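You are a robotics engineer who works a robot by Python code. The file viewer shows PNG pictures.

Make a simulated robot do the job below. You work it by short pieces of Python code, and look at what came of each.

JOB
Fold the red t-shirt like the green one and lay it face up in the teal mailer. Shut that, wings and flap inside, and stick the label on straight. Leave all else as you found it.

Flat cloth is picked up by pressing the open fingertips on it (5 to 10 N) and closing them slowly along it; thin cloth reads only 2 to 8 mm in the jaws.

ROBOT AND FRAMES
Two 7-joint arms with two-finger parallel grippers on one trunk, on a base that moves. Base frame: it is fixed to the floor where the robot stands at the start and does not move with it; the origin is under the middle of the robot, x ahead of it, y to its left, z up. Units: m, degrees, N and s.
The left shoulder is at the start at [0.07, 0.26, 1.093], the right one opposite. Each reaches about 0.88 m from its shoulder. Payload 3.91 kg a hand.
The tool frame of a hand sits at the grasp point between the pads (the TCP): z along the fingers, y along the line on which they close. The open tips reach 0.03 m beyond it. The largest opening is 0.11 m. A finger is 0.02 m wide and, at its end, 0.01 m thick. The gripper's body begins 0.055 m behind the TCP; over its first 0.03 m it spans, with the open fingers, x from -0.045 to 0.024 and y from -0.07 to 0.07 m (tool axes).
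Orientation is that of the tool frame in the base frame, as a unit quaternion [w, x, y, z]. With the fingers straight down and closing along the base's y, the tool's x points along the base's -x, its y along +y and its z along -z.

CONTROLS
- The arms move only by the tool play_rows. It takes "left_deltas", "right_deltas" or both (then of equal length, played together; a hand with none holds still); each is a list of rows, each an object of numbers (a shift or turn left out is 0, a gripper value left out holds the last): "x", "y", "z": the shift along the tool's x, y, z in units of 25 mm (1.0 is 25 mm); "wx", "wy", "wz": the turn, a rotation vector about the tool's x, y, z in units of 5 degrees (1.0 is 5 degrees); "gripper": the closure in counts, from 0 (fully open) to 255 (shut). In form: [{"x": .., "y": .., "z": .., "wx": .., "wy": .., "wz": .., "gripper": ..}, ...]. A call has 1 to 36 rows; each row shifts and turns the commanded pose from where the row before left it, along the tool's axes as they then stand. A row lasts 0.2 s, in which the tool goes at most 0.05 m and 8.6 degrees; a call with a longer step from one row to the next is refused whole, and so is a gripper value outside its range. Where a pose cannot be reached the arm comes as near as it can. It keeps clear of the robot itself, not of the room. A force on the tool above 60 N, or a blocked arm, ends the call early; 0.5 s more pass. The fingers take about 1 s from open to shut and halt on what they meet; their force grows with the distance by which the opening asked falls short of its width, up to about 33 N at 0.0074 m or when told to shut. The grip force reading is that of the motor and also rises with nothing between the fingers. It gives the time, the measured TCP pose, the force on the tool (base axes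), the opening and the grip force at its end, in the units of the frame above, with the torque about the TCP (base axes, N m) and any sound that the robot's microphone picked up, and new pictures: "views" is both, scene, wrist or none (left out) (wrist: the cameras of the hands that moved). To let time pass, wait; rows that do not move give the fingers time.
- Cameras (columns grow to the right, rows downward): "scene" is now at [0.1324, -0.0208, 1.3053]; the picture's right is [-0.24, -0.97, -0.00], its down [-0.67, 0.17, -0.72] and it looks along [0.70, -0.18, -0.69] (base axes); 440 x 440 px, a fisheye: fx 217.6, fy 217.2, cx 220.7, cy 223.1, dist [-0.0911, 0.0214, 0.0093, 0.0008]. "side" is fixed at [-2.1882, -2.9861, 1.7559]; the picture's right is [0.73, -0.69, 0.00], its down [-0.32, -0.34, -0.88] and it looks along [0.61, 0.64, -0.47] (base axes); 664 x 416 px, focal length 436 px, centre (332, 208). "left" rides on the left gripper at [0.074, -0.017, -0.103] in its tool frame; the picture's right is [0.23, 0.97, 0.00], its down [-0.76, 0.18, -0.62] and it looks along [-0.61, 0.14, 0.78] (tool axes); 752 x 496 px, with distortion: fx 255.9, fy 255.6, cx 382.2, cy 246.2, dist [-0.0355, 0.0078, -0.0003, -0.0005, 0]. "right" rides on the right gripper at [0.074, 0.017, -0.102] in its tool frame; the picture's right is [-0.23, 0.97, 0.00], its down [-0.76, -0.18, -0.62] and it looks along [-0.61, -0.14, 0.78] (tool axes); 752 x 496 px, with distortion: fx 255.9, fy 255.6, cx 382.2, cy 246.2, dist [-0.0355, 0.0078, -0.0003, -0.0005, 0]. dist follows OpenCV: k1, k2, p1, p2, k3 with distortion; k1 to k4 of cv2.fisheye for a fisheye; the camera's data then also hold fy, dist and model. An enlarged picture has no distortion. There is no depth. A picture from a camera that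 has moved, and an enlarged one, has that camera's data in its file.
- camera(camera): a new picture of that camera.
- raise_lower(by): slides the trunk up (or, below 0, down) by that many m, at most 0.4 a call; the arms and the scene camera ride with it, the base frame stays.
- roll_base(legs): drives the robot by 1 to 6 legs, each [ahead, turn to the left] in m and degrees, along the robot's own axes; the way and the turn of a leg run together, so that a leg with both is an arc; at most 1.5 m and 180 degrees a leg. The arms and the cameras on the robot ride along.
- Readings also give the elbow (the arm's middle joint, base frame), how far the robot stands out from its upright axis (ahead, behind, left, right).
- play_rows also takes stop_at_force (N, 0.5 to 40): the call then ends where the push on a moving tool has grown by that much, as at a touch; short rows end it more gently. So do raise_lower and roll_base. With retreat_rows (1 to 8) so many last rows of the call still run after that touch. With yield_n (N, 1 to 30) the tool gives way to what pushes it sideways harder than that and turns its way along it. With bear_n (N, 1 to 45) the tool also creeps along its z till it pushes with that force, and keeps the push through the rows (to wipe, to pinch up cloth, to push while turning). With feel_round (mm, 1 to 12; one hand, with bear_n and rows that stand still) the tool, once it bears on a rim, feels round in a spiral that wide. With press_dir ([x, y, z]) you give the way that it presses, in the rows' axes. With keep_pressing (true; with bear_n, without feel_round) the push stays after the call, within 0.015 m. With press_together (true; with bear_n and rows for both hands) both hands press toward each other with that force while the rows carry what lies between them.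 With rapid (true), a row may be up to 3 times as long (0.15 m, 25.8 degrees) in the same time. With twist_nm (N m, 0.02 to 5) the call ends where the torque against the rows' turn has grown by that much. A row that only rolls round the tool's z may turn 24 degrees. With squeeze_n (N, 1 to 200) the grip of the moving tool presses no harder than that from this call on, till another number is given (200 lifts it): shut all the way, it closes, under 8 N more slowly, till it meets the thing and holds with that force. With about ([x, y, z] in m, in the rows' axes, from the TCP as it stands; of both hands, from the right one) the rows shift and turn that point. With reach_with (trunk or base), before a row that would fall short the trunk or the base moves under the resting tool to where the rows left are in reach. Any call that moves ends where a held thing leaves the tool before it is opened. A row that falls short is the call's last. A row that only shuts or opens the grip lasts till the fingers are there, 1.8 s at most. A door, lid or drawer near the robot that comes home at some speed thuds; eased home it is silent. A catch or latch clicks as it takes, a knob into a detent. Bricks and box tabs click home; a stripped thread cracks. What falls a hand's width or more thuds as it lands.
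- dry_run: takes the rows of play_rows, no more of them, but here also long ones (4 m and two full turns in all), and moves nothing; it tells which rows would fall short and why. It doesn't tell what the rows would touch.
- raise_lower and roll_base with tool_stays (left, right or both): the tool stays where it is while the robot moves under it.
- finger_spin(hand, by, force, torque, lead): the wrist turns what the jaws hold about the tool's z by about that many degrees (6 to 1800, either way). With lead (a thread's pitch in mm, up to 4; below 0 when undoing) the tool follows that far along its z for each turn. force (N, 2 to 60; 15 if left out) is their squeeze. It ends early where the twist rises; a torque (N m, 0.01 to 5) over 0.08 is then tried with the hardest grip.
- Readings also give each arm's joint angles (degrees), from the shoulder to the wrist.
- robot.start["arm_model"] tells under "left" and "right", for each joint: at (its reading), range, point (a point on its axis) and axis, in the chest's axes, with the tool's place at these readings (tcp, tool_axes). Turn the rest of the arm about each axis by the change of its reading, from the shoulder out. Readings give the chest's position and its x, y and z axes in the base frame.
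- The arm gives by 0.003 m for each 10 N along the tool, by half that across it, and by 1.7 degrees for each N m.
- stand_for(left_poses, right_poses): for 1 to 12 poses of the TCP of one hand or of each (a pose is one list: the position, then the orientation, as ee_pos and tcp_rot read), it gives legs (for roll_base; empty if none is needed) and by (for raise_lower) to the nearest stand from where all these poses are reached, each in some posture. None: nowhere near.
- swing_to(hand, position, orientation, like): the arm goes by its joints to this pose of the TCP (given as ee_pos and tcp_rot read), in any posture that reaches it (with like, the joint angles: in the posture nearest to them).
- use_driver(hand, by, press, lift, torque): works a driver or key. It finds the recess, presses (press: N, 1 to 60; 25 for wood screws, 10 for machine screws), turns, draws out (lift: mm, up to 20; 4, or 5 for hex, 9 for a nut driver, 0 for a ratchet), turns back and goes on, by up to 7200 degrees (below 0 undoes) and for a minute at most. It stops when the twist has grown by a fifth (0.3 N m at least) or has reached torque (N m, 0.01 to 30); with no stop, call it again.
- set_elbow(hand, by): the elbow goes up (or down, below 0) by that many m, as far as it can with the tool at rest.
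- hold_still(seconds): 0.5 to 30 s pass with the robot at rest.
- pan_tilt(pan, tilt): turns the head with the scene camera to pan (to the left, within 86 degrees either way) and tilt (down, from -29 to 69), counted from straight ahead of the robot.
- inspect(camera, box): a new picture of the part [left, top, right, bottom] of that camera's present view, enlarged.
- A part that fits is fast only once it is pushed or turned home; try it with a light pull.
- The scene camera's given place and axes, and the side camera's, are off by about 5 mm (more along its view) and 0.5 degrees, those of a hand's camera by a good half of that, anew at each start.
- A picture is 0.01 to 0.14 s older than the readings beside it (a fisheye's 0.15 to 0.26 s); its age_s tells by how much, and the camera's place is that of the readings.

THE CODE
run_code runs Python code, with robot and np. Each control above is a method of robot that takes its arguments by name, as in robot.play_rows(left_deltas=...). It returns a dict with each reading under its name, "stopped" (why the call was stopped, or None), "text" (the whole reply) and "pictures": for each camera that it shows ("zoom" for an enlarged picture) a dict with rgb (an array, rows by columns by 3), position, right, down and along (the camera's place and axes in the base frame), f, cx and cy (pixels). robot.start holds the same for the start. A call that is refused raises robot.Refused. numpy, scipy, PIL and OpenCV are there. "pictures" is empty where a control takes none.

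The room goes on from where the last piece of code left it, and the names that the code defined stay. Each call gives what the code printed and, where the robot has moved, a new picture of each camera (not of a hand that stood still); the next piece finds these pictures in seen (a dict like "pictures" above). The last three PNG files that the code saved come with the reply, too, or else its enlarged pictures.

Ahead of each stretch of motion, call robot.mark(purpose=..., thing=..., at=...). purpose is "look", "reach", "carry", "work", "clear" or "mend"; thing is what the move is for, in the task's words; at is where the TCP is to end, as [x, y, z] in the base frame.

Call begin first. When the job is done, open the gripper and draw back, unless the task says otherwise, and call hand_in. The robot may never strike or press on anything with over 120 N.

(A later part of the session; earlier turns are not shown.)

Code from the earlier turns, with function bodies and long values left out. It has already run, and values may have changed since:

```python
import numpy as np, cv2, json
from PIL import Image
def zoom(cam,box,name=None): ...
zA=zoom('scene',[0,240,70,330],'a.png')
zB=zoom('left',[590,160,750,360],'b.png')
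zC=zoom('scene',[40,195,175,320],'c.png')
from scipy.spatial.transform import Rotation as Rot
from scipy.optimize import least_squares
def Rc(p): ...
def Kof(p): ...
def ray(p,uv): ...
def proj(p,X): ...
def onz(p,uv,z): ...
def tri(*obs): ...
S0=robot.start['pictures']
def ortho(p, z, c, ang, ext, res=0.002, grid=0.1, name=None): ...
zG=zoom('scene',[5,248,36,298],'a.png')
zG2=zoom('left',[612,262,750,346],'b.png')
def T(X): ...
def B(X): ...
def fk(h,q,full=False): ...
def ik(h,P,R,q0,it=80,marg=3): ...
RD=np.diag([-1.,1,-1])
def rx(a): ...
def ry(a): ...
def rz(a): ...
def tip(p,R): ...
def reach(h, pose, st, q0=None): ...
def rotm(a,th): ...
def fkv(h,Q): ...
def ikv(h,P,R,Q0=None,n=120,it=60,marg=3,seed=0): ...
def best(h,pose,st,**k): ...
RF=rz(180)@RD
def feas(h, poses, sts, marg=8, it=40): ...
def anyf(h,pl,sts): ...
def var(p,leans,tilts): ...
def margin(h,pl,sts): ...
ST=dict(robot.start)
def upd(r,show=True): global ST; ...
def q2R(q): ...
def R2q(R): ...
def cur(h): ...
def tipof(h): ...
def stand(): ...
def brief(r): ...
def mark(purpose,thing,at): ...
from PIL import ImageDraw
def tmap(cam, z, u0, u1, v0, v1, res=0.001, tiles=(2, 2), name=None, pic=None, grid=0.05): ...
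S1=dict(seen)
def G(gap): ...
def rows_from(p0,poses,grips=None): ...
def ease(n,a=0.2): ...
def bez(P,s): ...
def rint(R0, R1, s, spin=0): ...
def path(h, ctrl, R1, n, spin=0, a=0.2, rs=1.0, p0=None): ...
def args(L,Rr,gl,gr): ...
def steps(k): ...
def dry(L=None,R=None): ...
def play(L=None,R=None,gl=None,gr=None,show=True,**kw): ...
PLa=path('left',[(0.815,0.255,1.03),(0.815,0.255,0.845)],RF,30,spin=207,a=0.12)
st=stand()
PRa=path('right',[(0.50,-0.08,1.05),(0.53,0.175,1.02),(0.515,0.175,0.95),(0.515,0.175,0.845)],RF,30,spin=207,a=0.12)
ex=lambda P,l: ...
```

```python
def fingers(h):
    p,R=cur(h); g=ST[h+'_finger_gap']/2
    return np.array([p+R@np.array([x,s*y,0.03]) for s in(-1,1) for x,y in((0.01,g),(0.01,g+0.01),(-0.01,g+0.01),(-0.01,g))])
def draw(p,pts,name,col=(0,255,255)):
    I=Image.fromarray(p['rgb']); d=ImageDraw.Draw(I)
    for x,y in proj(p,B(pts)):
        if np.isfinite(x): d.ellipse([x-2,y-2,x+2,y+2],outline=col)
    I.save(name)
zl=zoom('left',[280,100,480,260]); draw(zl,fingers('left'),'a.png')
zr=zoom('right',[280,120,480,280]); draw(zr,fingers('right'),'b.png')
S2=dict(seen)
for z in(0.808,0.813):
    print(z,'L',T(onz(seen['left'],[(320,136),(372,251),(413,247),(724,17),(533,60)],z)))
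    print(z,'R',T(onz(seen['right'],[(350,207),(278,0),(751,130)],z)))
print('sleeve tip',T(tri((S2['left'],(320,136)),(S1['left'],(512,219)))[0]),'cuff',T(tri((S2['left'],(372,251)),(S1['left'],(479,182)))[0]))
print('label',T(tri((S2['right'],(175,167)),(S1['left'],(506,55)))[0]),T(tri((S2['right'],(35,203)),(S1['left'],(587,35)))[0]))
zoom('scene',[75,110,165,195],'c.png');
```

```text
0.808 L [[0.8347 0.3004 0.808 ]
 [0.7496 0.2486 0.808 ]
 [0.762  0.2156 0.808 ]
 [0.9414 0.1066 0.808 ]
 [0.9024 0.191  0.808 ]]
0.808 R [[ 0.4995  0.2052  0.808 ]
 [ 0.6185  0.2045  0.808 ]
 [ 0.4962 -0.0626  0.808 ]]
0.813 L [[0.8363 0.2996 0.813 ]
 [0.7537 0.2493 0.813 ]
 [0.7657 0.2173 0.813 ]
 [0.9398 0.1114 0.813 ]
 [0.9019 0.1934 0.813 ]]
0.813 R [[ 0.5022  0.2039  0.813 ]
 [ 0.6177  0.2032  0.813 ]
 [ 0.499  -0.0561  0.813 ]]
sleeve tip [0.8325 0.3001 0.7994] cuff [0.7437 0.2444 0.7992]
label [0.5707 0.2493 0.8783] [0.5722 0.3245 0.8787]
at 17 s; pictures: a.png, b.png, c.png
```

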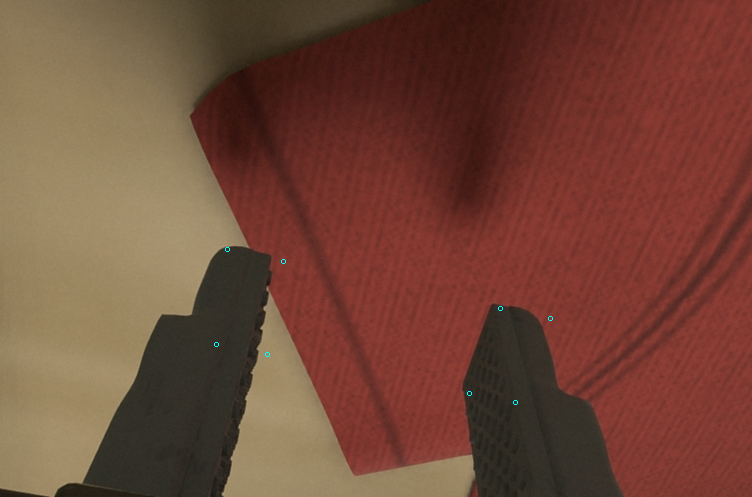

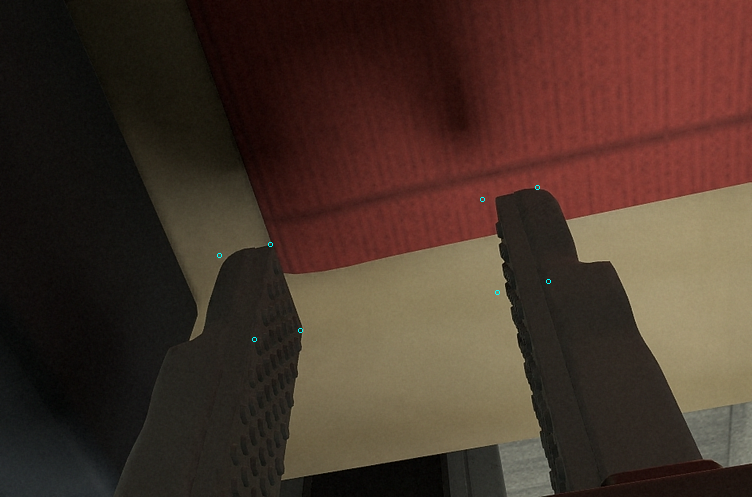

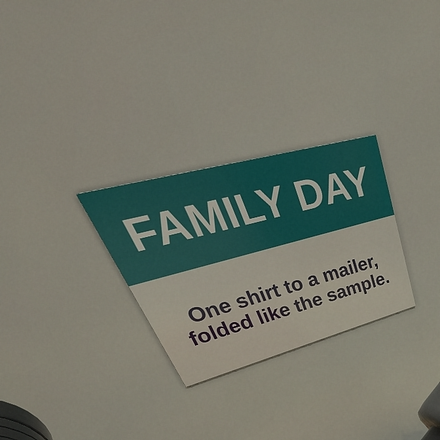

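```python
a=[tip((0.818,0.259,0.838),RF),tip((0.820,0.261,0.832),RF),tip((0.820,0.261,0.828),RF)]; a+= [a[-1]]*7
b=[tip((0.516,0.176,0.838),RF),tip((0.517,0.1765,0.832),RF),tip((0.517,0.1765,0.828),RF)]; b+= [b[-1]]*7
mark('reach','red t-shirt, left sleeve and left hem corner',(0.82,0.261,0.84))
r=play(a,b,bear_n=7,keep_pressing=True); print(r['text'])
```

```text
t 19.1 stopped: None | stand [  0.238   0.227 -27.575   1.182]
  left tip [0.8208 0.2613 0.8046] z [ 0. -0. -1.] x [1. 0. 0.] F [-0.1  0.   0.3] gap 0.0414 gf 0.0 q [99, 37, -124, 104, -61, 0, 2]
  right tip [0.5169 0.1768 0.8075] z [ 0.01  0.   -1.  ] x [ 1.   -0.    0.01] F [-0.2 -0.  -0.2] gap 0.0402 gf 0.0 q [98, -25, -114, 112, -62, -4, 17]
clock: 19.1
left_ee_pos: [0.6698, 0.5416, 0.8346]
left_tcp_rot: [0.0, 0.983, 0.186, 0.001]
left_ft_force: [-0.1, 0.0, 0.3]
left_mean force: [-0.05, -0.18, 0.13]
left_still pressing with: 7
left_ft_torque: [0.01, -0.01, 0.0]
left_finger_gap: 0.0414
left_finger_force: 0.0
left_joint angles: [99.2, 37.3, -123.9, 104.2, -60.8, 0.3, 2.5]
left_elbow: [0.573, 0.722, 1.215]
right_ee_pos: [0.4172, 0.3523, 0.8375]
right_tcp_rot: [-0.002, 0.983, 0.184, 0.003]
right_ft_force: [-0.2, -0.1, -0.2]
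right_mean force: [-0.02, 0.08, 0.06]
right_still pressing with: 7
right_ft_torque: [0.02, -0.03, 0.0]
right_finger_gap: 0.0402
right_finger_force: 0.0
right_joint angles: [97.7, -24.7, -113.7, 112.5, -62.4, -3.9, 17.4]
right_elbow: [0.528, 0.178, 1.214]
left joints allow a turn about the tool's z of: [180.0, -170.0]
right joints allow a turn about the tool's z of: [150.0, -180.0]
trunk travel left (down, up): [-0.693, 0.247]
robot x, y, heading: [0.1417, 0.3009, -6.1]
stands out: [0.58, 0.28, 0.55, 0.34]
chest position: [0.1387, 0.2981, 1.1819]
chest axes: [[0.994, -0.1093, -0.0002], [0.1093, 0.994, -0.0003], [0.0002, 0.0003, 1.0]]
head pan, tilt: [-14.1, 43.9]
at 19 s; pictures: scene, right, left, side
```

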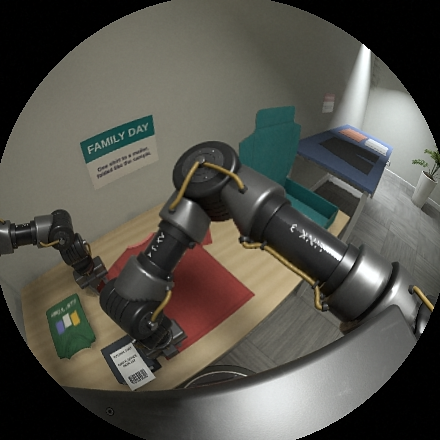

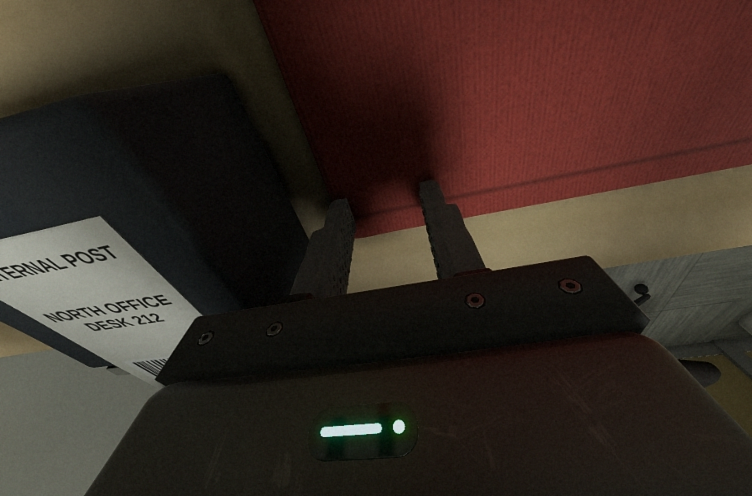

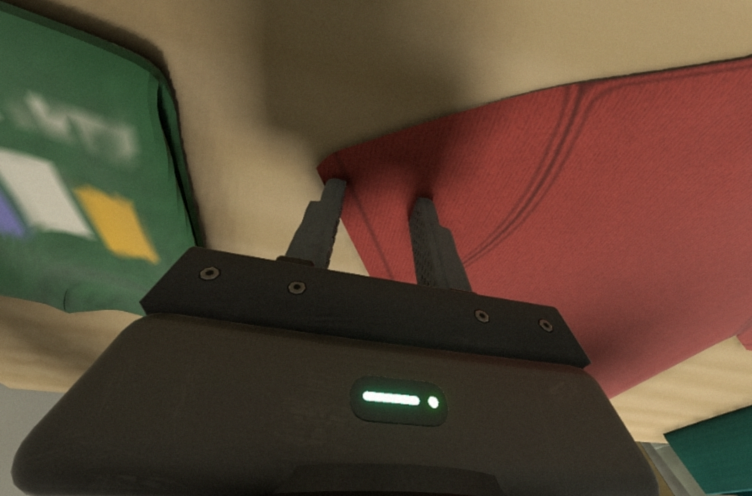

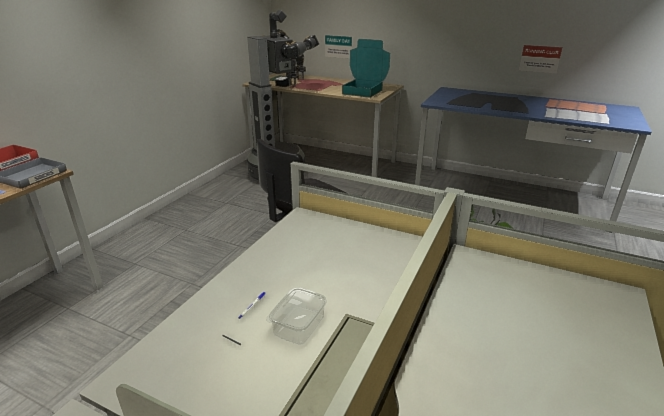

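```python
def still(n,g=None): 
    return [dict(x=0.) if g is None else dict(x=0.,gripper=int(g)) for _ in range(n)]
r=upd(robot.play_rows(left_deltas=still(4),right_deltas=still(4),bear_n=7,keep_pressing=True))
print(r['left_mean force'],r['right_mean force'],r['left_ft_torque'],r['right_ft_torque'])
zl=zoom('left',[280,100,480,260],'a.png'); zr=zoom('right',[280,120,480,280],'b.png'); S3={'left':robot.camera(camera='left')['pictures']['left'],'right':robot.camera(camera='right')['pictures']['right'],'zl':zl,'zr':zr}
```

```text
t 20.2 stopped: None | stand [  0.236   0.227 -27.569   1.182]
  left tip [0.8206 0.2614 0.8025] z [ 0.  0. -1.] x [1. 0. 0.] F [-0.2  0.8  7.2] gap 0.0414 gf 0.1 q [99, 37, -124, 104, -61, 0, 2]
  right tip [0.5164 0.1768 0.8023] z [ 0.01  0.   -1.  ] x [ 1.   -0.    0.01] F [ 0.9 -0.   9.9] gap 0.0402 gf 0.1 q [96, -25, -114, 112, -63, -5, 17]
[-0.61, 0.49, 4.88] [0.26, 0.16, 2.0] [0.08, 0.0, 0.0] [-0.13, -0.07, 0.03]
at 20 s; pictures: scene, right, side, a.png, b.png
```

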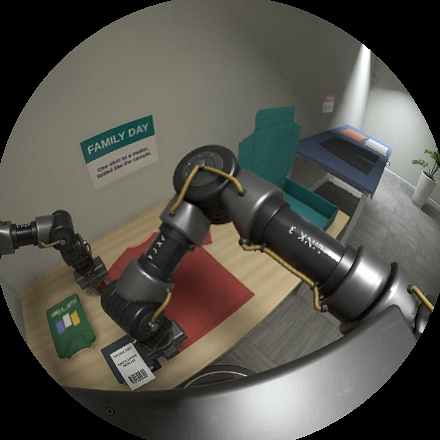

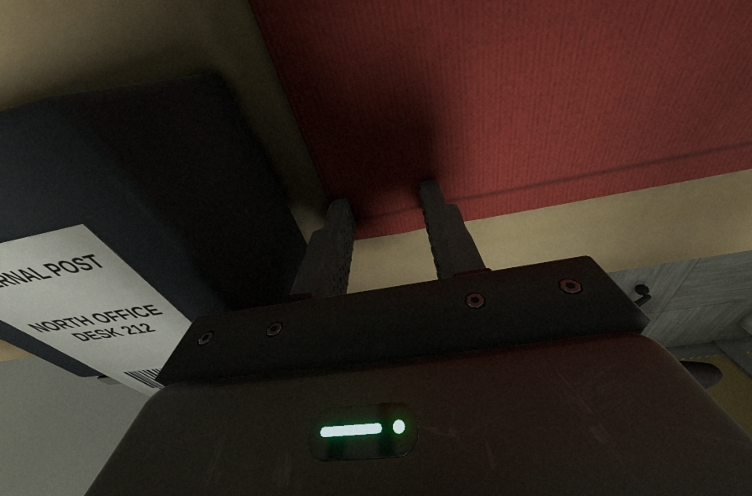

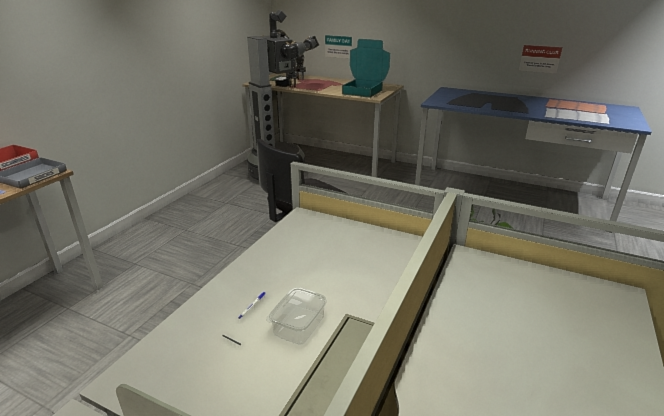

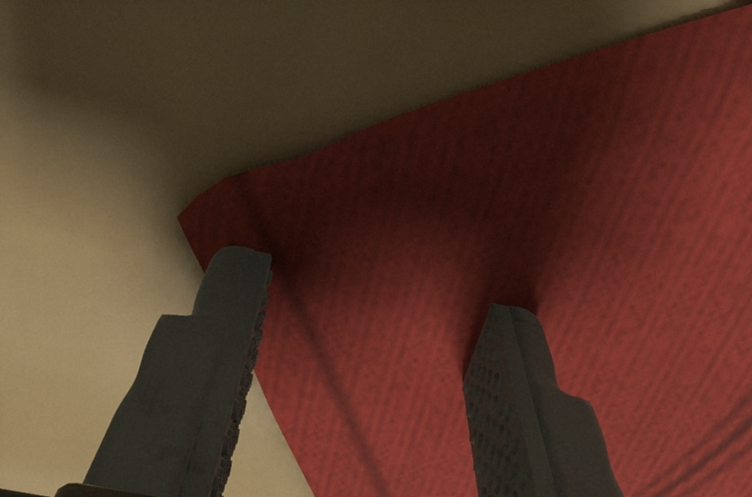

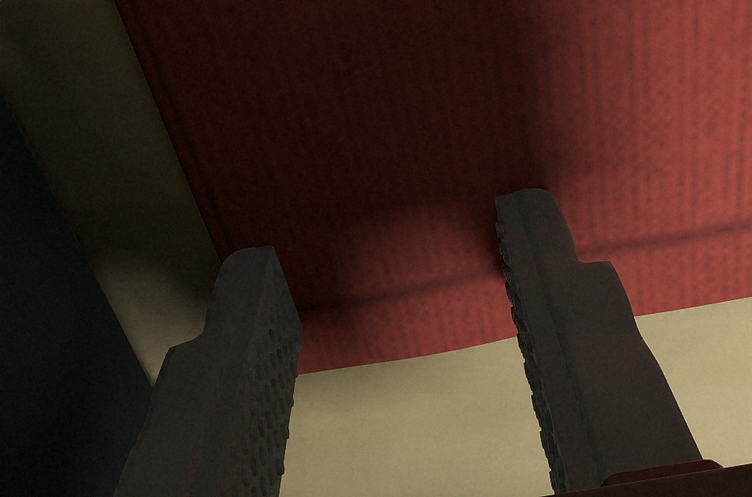

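```python
ZT=0.800
def pinch_rows(h,gap0,dirn,n=8,keep=0.5,hold=3,end=0.004):
    # dirn: table-axes direction toward the finger that should stay put
    p,R=cur(h); d=R.T@np.array(dirn,float); gaps=np.linspace(gap0,end,n+1); out=[]
    for i in range(n):
        s=d*(gaps[i]-gaps[i+1])*keep/0.025
        out.append(dict(x=float(s[0]),y=float(s[1]),z=0.,gripper=G(gaps[i+1]) if i<n-1 else 255))
    return out+still(hold,255)
mark('work','red t-shirt: pinch left sleeve and hem corner',(0.82,0.243,0.832))
r=upd(robot.play_rows(left_deltas=pinch_rows('left',0.0414,(0,-1,0)),right_deltas=pinch_rows('right',0.040,(0,-1,0)),bear_n=7))
zl=zoom('left',[280,100,480,260],'a.png'); zr=zoom('right',[280,120,480,280],'b.png')
```

```text
t 22.6 stopped: None | stand [  0.236   0.228 -27.569   1.182]
  left tip [0.82   0.2441 0.8026] z [ 0.    0.01 -1.  ] x [ 1. -0.  0.] F [-0.1  2.   7.9] gap 0.0036 gf 24.6 q [98, 35, -123, 102, -61, 1, 3]
  right tip [0.5162 0.16   0.8025] z [ 0.01  0.   -1.  ] x [ 1.   -0.    0.01] F [0.7 1.8 6.5] gap 0.0039 gf 24.0 q [96, -22, -114, 114, -63, -6, 16]
at 23 s; pictures: scene, right, left, side, a.png, b.png
```

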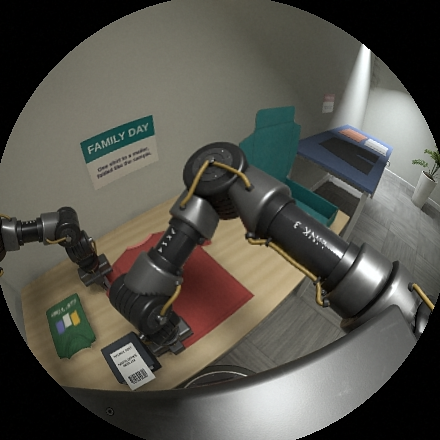

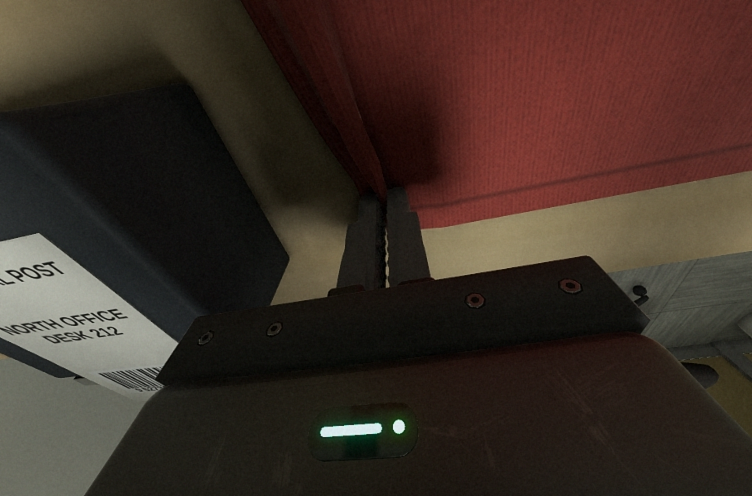

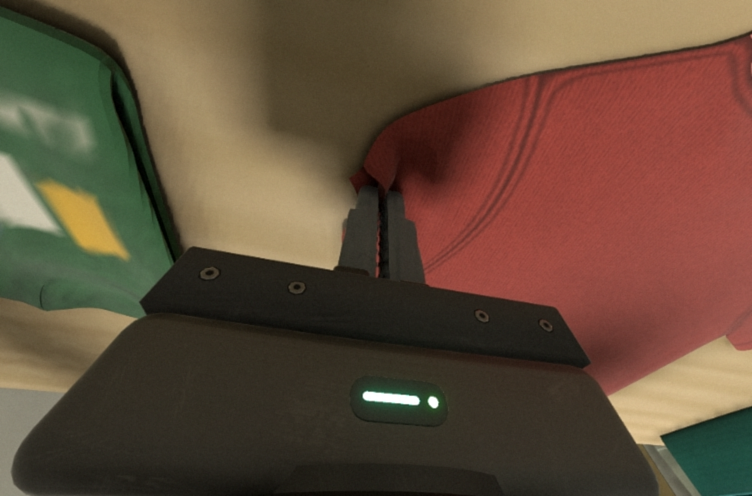

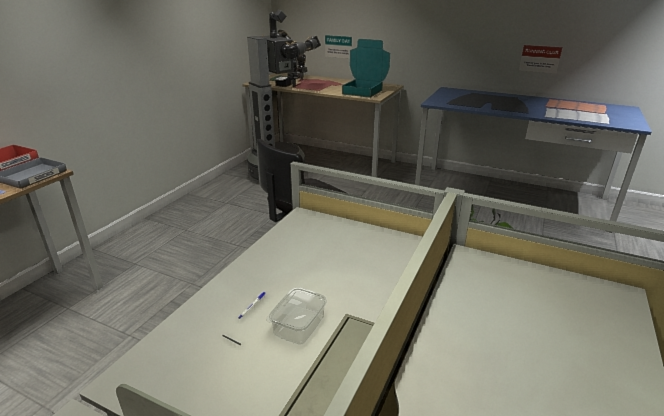

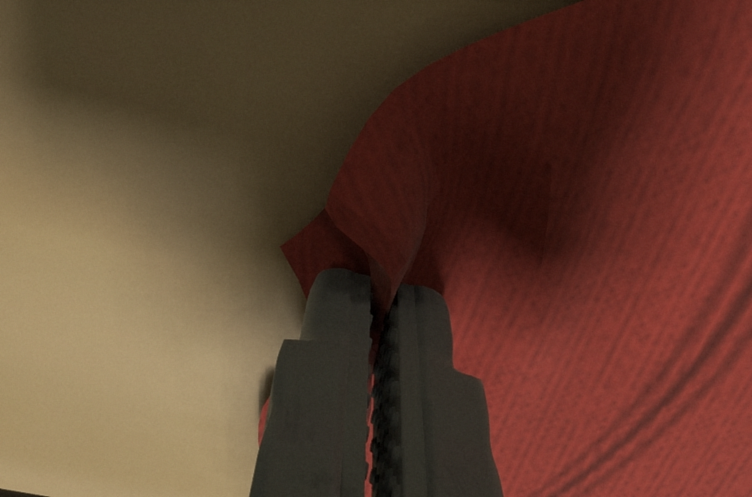

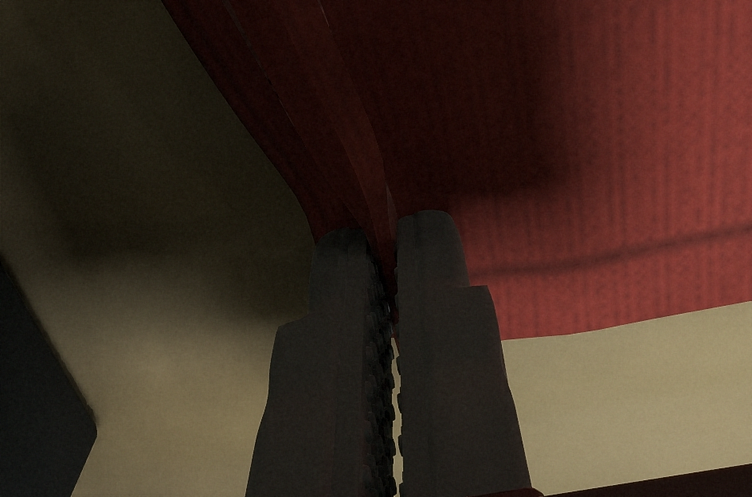

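```python
CAL={c:np.zeros(6) for c in('scene','left','right','side')}
def fix(p,cam,c=None):
    c=CAL[cam] if c is None else c; q=dict(p); R=Rc(p); u,_,vt=np.linalg.svd(R); R=u@vt
    q['position']=p['position']+R@c[3:]; R2=R@Rot.from_rotvec(c[:3]).as_matrix(); q['right'],q['down'],q['along']=R2.T; return q
def px(p,uvz): return proj(p,B(uvz))[0]
OBS=[]  # (point, cam, pic, uv, sigma in rad)
def ob(n,cam,p,uv,s=0.003): OBS.append((n,cam,p,np.array(uv,float),s))
for n,uv in dict(hL=(163,322),hR=(414,193),cL=(133,198),tL=(91,178),tR=(392,67)).items(): ob(n,'scene',zC,uv)
for n,X in dict(hL=(0.497,0.200),hR=(0.4955,-0.1255),tL=(0.8245,0.290),cL=(0.738,0.236),tR=(0.825,-0.2185),cR=(0.7375,-0.162),l1=(0.6005,0.2595),l2=(0.6005,0.3445),l3=(0.4735,0.261),l4=(0.4735,0.3455)).items(): ob(n,'scene',S1['scene'],px(S1['scene'],X+(0.813,)),0.002)
for n,uv in dict(l1=(206,67),l2=(153,91),l3=(197,121),l4=(134,152)).items(): ob(n,'scene',zA,uv)
for n,uv in dict(hL=(337,88),cL=(261,364),tL=(296,424),l1=(473,269),l2=(635,257),l3=(625,66)).items(): ob(n,'left',zB,uv,0.002)
ob('hR','left',S0['left'],(357,223),0.004)
for n,uv in dict(hR=(183,75),cL=(479,182),tL=(512,219),l1=(506,55),l2=(587,35)).items(): ob(n,'left',S1['left'],uv,0.004)
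ob('hR','right',S1['right'],(485,59),0.004)
for n,uv in dict(tL=(320,136),cL=(372,251)).items(): ob(n,'left',S2['left'],uv,0.004)
for n,uv in dict(hL=(350,207),l1=(175,167),l2=(35,203)).items(): ob(n,'right',S2['right'],uv,0.004)
# fingertip middle: seen minus predicted
FT={}
for h,z,a,b,P,Rq in(('left',S3['zl'],(271,255),(492,304),(0.8206,0.2614,0.8025),None),('right',S3['zr'],(273,246),(496,197),(0.5164,0.1768,0.8023),None)):
    FT[h]=(z,(np.array(a)+np.array(b))/2,B(np.array(P)+[0.0095,0,0]))
names=sorted({o[0] for o in OBS}); cams=['scene','left','right']
X0=np.array([tri(*[(o[2],o[3]) for o in OBS if o[0]==n])[0] if sum(o[0]==n for o in OBS)>1 else onz([o for o in OBS if o[0]==n][0][2],[o for o in OBS if o[0]==n][0][3],0.805)[0] for n in names])
def res(x):
    C={c:x[6*i:6*i+6] for i,c in enumerate(cams)}; X=x[18:].reshape(-1,3); r=[]
    for n,cam,p,uv,s in OBS:
        q=fix(p,cam,C[cam]); d=X[names.index(n)]-q['position']; r+=list((d/np.linalg.norm(d)-ray(q,uv)[0])/s)
    for h,(z,uv,P) in FT.items():
        q=fix(z,h,C[h]); d=P-q['position']; r+=list((d/np.linalg.norm(d)-ray(q,uv)[0])/0.005)
    for c in cams:
        k=1 if c=='scene' else 0.6; r+=list(C[c][:3]/(0.008*k))+list(C[c][3:]/(np.array([0.004,0.004,0.007])*k))
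    r+=[(X[i,2]-0.805)/0.001 for i,n in enumerate(names) if n[0] in'hct']
    return np.array(r)
sol=least_squares(res,np.r_[np.zeros(18),X0.ravel()],loss='soft_l1'); print(np.sqrt(np.mean(sol.fun**2)),abs(sol.fun).max())
for i,c in enumerate(cams): CAL[c]=sol.x[6*i:6*i+6]; print(c,np.degrees(CAL[c][:3]),CAL[c][3:])
PT={n:T(x) for n,x in zip(names,sol.x[18:].reshape(-1,3))}
for n in PT: print(n,PT[n])
g=[(0.858,0.517),(0.852,0.356),(0.675,0.523),(0.668,0.352),(0.76,0.522),(0.76,0.352),(0.645,0.482),(0.643,0.387),(0.86,0.44)]
print(T(onz(fix(S1['scene'],'scene'),[px(S1['scene'],x+(0.83,)) for x in g],0.82)))
print(T(tri((fix(zG,'scene'),(138,152)),(fix(zG2,'left'),(490,423)),(fix(S1['scene'],'scene'),px(S1['scene'],(0.858,0.517,0.83))))[0]))
```

```text
0.33472868635711067 1.3061307358770033
scene [-0.1053 -0.3152  0.19  ] [ 0.0011  0.     -0.0076]
left [-0.065   0.0465 -0.0709] [ 0.0021  0.0027 -0.0055]
right [ 0.0632 -0.0068 -0.09  ] [-0.0015  0.0008 -0.0014]
cL [0.7441 0.2449 0.8049]
cR [ 0.7433 -0.1616  0.805 ]
hL [0.4974 0.2078 0.8044]
hR [ 0.4959 -0.1237  0.8048]
l1 [0.571  0.2546 0.8765]
l2 [0.5721 0.3315 0.877 ]
l3 [0.4574 0.2564 0.875 ]
l4 [0.4574 0.3321 0.8765]
tL [0.8335 0.3003 0.8053]
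tR [ 0.833  -0.2197  0.805 ]
[[0.8714 0.5366 0.82  ]
 [0.8646 0.3698 0.82  ]
 [0.6819 0.5421 0.82  ]
 [0.6744 0.3651 0.82  ]
 [0.7699 0.5414 0.82  ]
 [0.7694 0.3654 0.82  ]
 [0.6508 0.4995 0.82  ]
 [0.6486 0.4012 0.82  ]
 [0.8731 0.4567 0.82  ]]
[0.8652 0.5362 0.8227]
at 23 s; pictures: none, as the robot has not moved
```

```python
ZC=0.8035
def arc(h,end,H,R1,n,zend=None):
    p=tipof(h); R0=cur(h)[1]; s=ease(n,0.15); end=np.array(end,float); out=[]
    for t,R in zip(s,rint(R0,R1,s)):
        th=np.pi*t; k=0.75*(1-np.cos(th))/2+0.25*t
        x=p+(end-p)*k; x[2]+=H*np.sin(th); out.append(tip(x,R))
    return out
a=arc('left',(0.820,0.022,0.818),0.082,rx(5)@RF,20)
b=arc('right',(0.5165,0.106,0.820),0.022,rx(33)@RF,20)
dry(a,b)
mark('work','red t-shirt: fold the left side in',(0.82,0.022,0.848))
r=play(a,b)
```

```text
{'left_deltas': (np.float64(0.018), np.float64(0.3), 20), 'right_deltas': (np.float64(0.006), np.float64(1.8), 20)}
every row is in reach
t 27.9 stopped: None | stand [  0.237   0.227 -27.575   1.184]
  left tip [0.8199 0.0201 0.8167] z [-0.    0.08 -1.  ] x [ 1.  0. -0.] F [-0.4  0.1  0.1] gap 0.0036 gf 24.5 q [94, -4, -123, 55, -68, 22, -1]
  right tip [0.5174 0.1048 0.8177] z [ 0.    0.54 -0.84] x [ 1. -0. -0.] F [0.5 0.2 0. ] gap 0.0036 gf 22.6 q [82, 17, -108, 123, -45, -8, -19]
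at 28 s; pictures: scene, right, left, side
```

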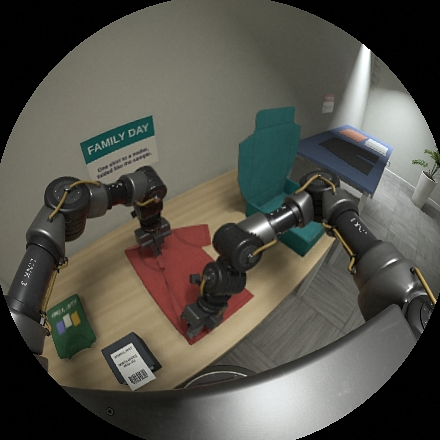

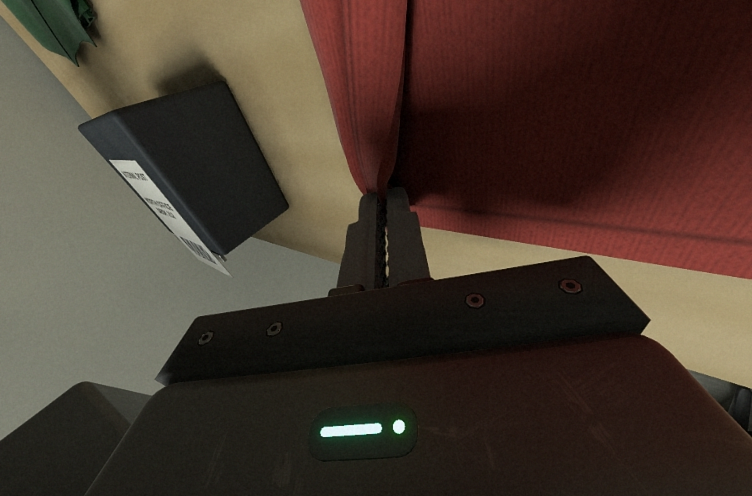

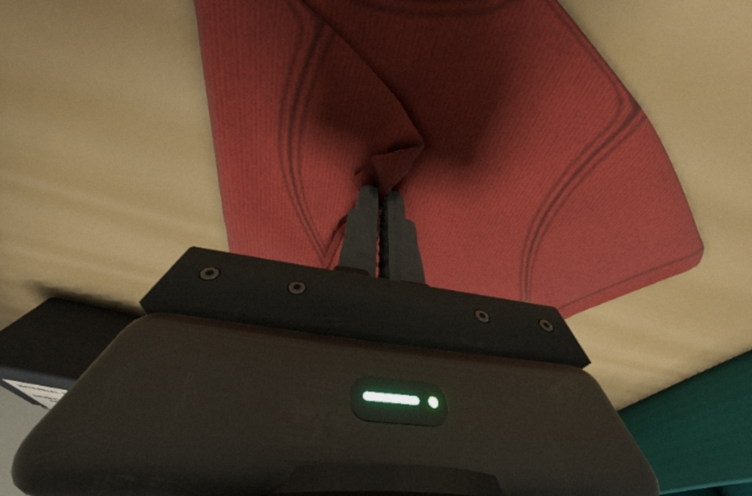

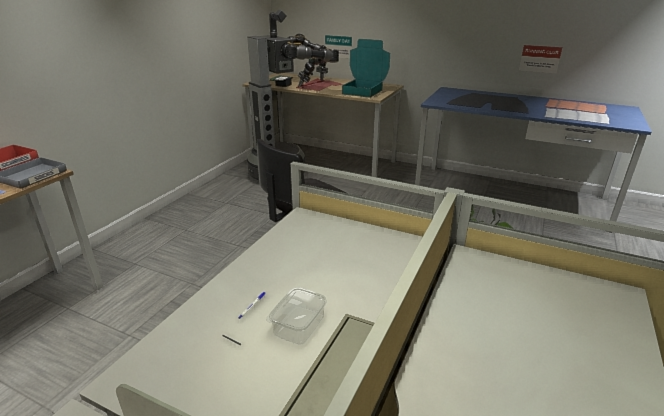

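```python
_zoom=zoom
def zoom(cam,box,name=None): return fix(_zoom(cam,box,name),cam)
def cam(c): return fix(robot.camera(camera=c)['pictures'][c],c)
import inspect as _i
def tmap(c,z,u0,u1,v0,v1,res=0.001,tiles=(2,2),name=None,pic=None,grid=0.05):
    p0=pic if pic is not None else cam(c)
    W=int(round((v1-v0)/res));H=int(round((u1-u0)/res))
    vv,uu=np.meshgrid(v1-(np.arange(W)+.5)*res,u1-(np.arange(H)+.5)*res)
    X=B(np.dstack([uu,vv,np.full_like(uu,z)]).reshape(-1,3)).reshape(H,W,3)
    def rm(p,Xs):
        uv=np.nan_to_num(proj(p,Xs.reshape(-1,3)),nan=-1e4).astype(np.float32).reshape(Xs.shape[0],Xs.shape[1],2)
        ok=(uv[...,0]>1)&(uv[...,1]>1)&(uv[...,0]<p['rgb'].shape[1]-2)&(uv[...,1]<p['rgb'].shape[0]-2)
        return cv2.remap(p['rgb'],uv[...,0],uv[...,1],cv2.INTER_CUBIC),ok,uv
    out,OK,UV=rm(p0,X)
    if pic is None and tiles:
      for a in np.array_split(np.arange(H),tiles[0]):
        for b in np.array_split(np.arange(W),tiles[1]):
            s=np.s_[a[0]:a[-1]+1,b[0]:b[-1]+1]; uv=UV[s][OK[s]]; h0,w0=p0['rgb'].shape[:2]
            if len(uv)==0: continue
            box=[int(max(0,uv[:,0].min()-2)),int(max(0,uv[:,1].min()-2)),int(min(w0,uv[:,0].max()+3)),int(min(h0,uv[:,1].max()+3))]
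            try: p=zoom(c,box)
            except Exception as ex: continue
            im,ok,_=rm(p,X[s]); out[s][ok]=im[ok]
    raw=out.copy()
    if name:
        I=Image.fromarray(out); d=ImageDraw.Draw(I)
        for u in np.arange(np.ceil(u0/grid)*grid,u1,grid):
            y=(u1-u)/res; d.text((2,y-5),'%.2f'%u,fill=(255,255,0))
            for v in np.arange(np.ceil(v0/grid)*grid,v1,grid):
                x=(v1-v)/res; d.line([x-3,y,x+3,y],fill=(255,255,0)); d.line([x,y-3,x,y+3],fill=(255,255,0))
        for v in np.arange(np.ceil(v0/grid)*grid,v1,grid): d.text(((v1-v)/res-12,2),'%.2f'%v,fill=(255,255,0))
        I.save(name)
    return raw
m=tmap('scene',0.806,0.42,1.0,-0.28,0.28,res=0.0008,name='a.png',tiles=(3,3))
zoom('right',[260,80,500,260],'b.png'); zoom('left',[260,80,500,260],'c.png');
```

```text
at 28 s; pictures: a.png, b.png, c.png
```

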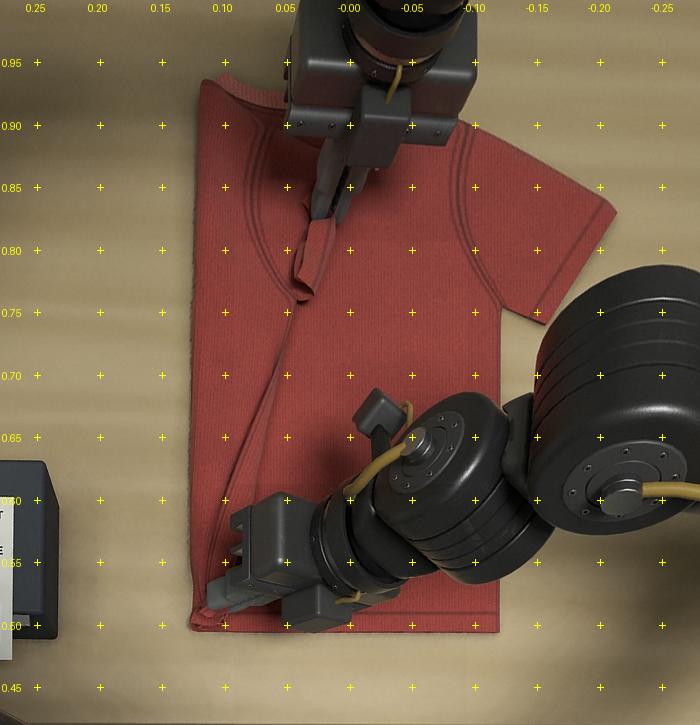

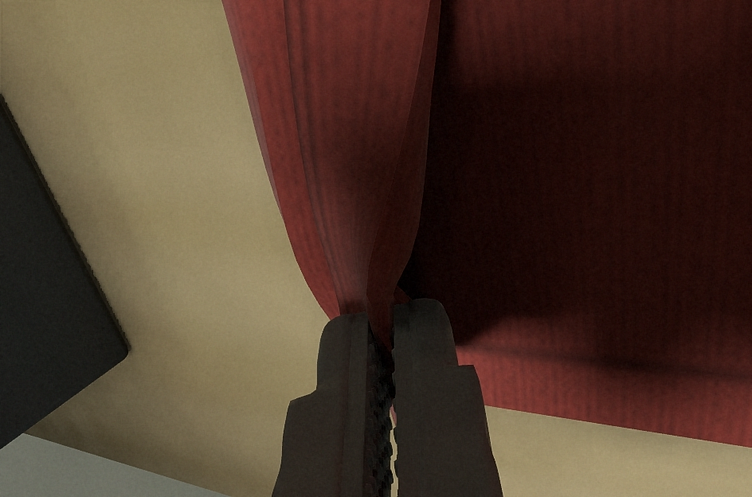

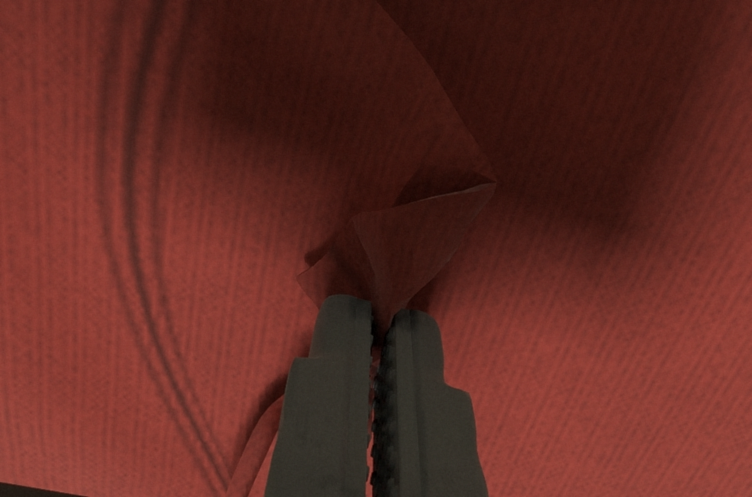

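```python
a=path('left',[(0.820,0.009,0.816)],rx(3)@RF,4,a=0); b=path('right',[(0.517,0.094,0.819)],rx(22)@RF,4,a=0)
mark('clear','red t-shirt, left side',(0.82,0.009,0.846))
r=play(a,b,gl=[G(0.012),G(0.018),G(0.024),G(0.028)],gr=[G(0.012),G(0.018),G(0.024),G(0.028)])
m=tmap('scene',0.806,0.42,1.0,-0.28,0.28,res=0.0008,name='a.png',tiles=(3,3))
zoom('right',[260,80,500,260],'b.png'); zoom('left',[260,80,500,260],'c.png');
```

```text
t 29.1 stopped: None | stand [  0.237   0.227 -27.575   1.184]
  left tip [0.8201 0.0103 0.816 ] z [ 0.    0.05 -1.  ] x [1. 0. 0.] F [-0.5  0.4  0.2] gap 0.0282 gf 0.0 q [94, -4, -123, 55, -67, 21, -1]
  right tip [0.517  0.0938 0.8185] z [-0.    0.38 -0.93] x [ 1.  0. -0.] F [ 0.3  0.1 -0.5] gap 0.0276 gf 0.0 q [87, 10, -109, 124, -53, -10, -9]
at 29 s; pictures: scene, right, left, side, a.png, b.png, c.png
```

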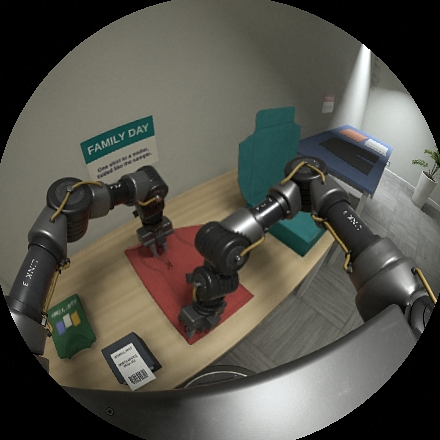

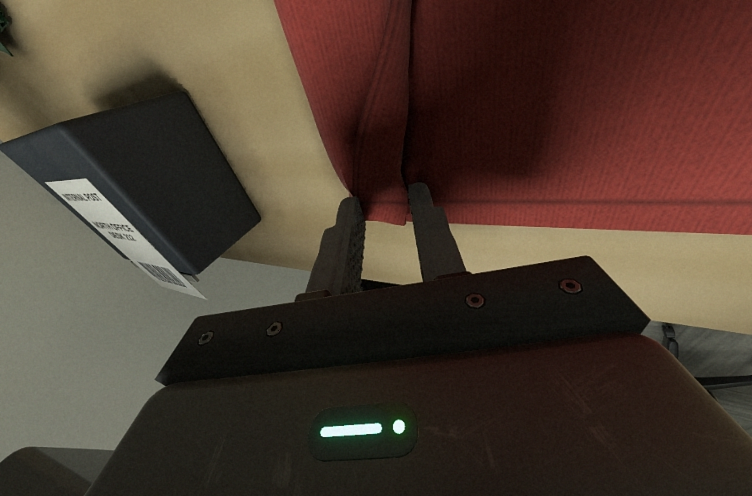

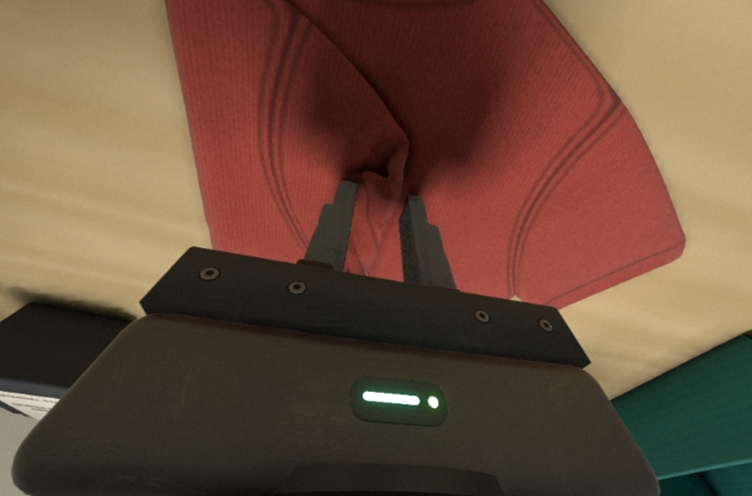

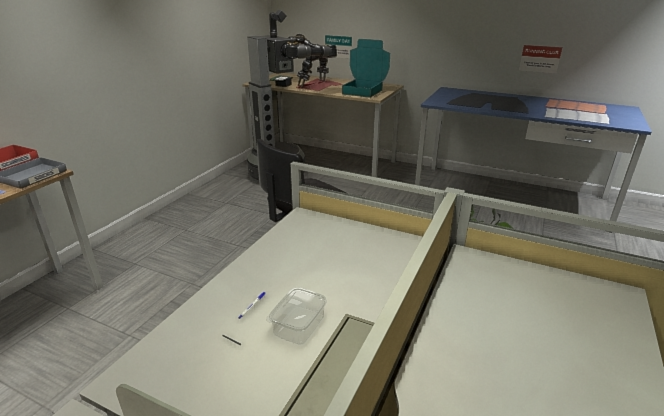

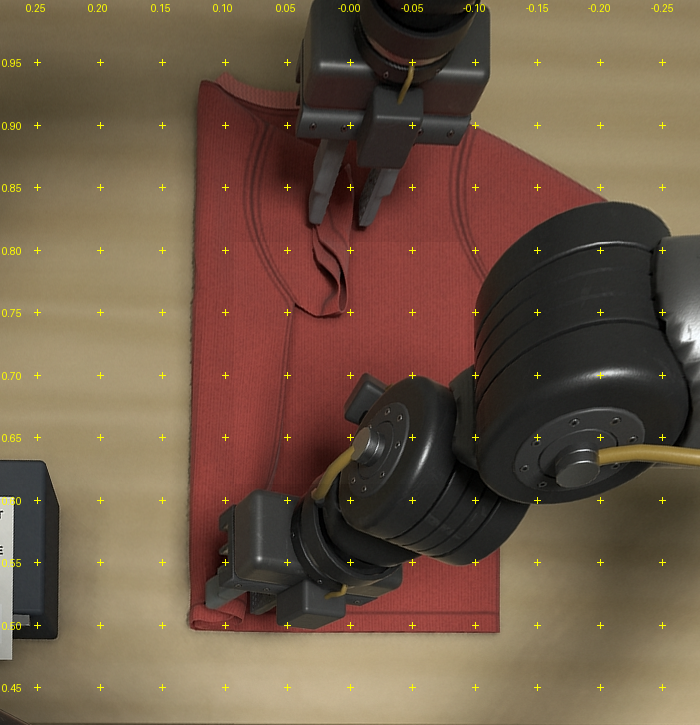

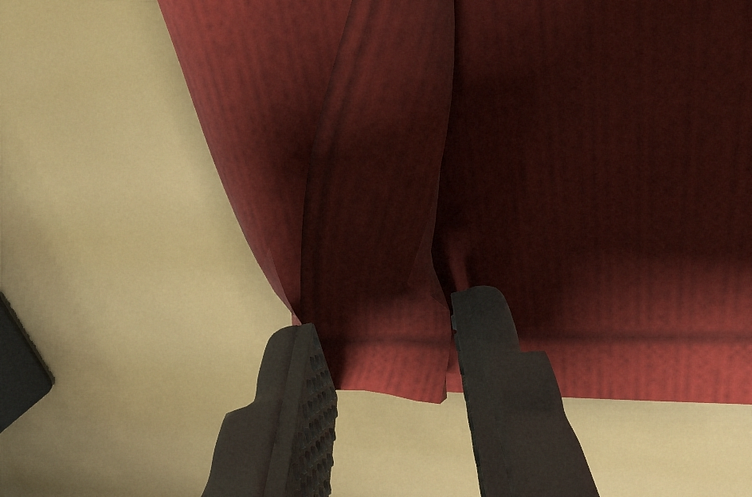

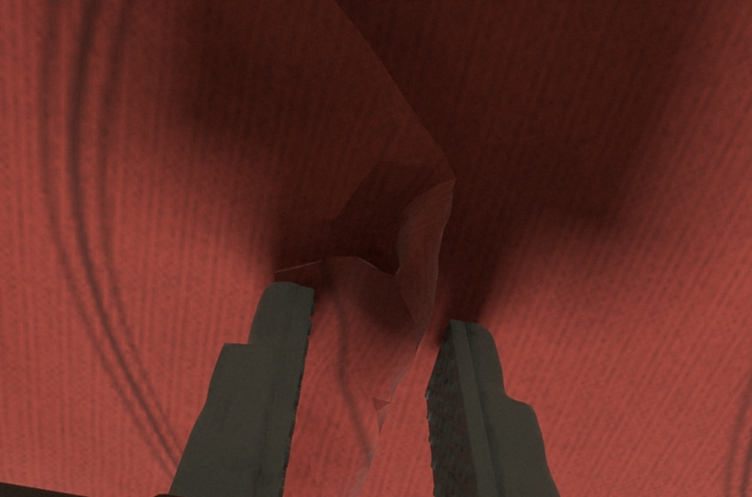

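```python
a=path('left',[(0.818,0.008,0.812),(0.815,-0.02,0.8125),(0.815,-0.062,0.813)],rx(-4)@RF,10,a=0.1,rs=0.4)
b=path('right',[(0.517,0.09,0.812),(0.517,0.07,0.8125),(0.517,0.026,0.813)],rx(0)@RF,10,a=0.1,rs=0.3)
r=dry(a,b)
if 'every row' in r['text']:
    mark('work','red t-shirt: brush the left flap flat',(0.815,-0.062,0.843))
    r=play(a,b)
    m=tmap('scene',0.806,0.42,1.0,-0.28,0.28,res=0.0008,name='a.png',tiles=(3,3))
    zoom('right',[200,60,500,260],'b.png'); zoom('left',[200,60,500,260],'c.png');
```

```text
{'left_deltas': (np.float64(0.008), np.float64(1.9), 10), 'right_deltas': (np.float64(0.007), np.float64(8.0), 10)}
every row is in reach
t 31.7 stopped: None | stand [  0.237   0.227 -27.575   1.179]
  left tip [ 0.8151 -0.0624  0.8133] z [ 0.   -0.08 -1.  ] x [ 1. -0.  0.] F [-0.4 -0.1  0.1] gap 0.0282 gf 0.1 q [92, -12, -126, 42, -60, 28, 0]
  right tip [0.5169 0.0264 0.8129] z [ 0.  0. -1.] x [1. 0. 0.] F [ 0.4 -0.1  0.2] gap 0.0276 gf 0.0 q [96, 0, -115, 125, -66, -8, 4]
at 32 s; pictures: scene, right, left, side, a.png, b.png, c.png
```

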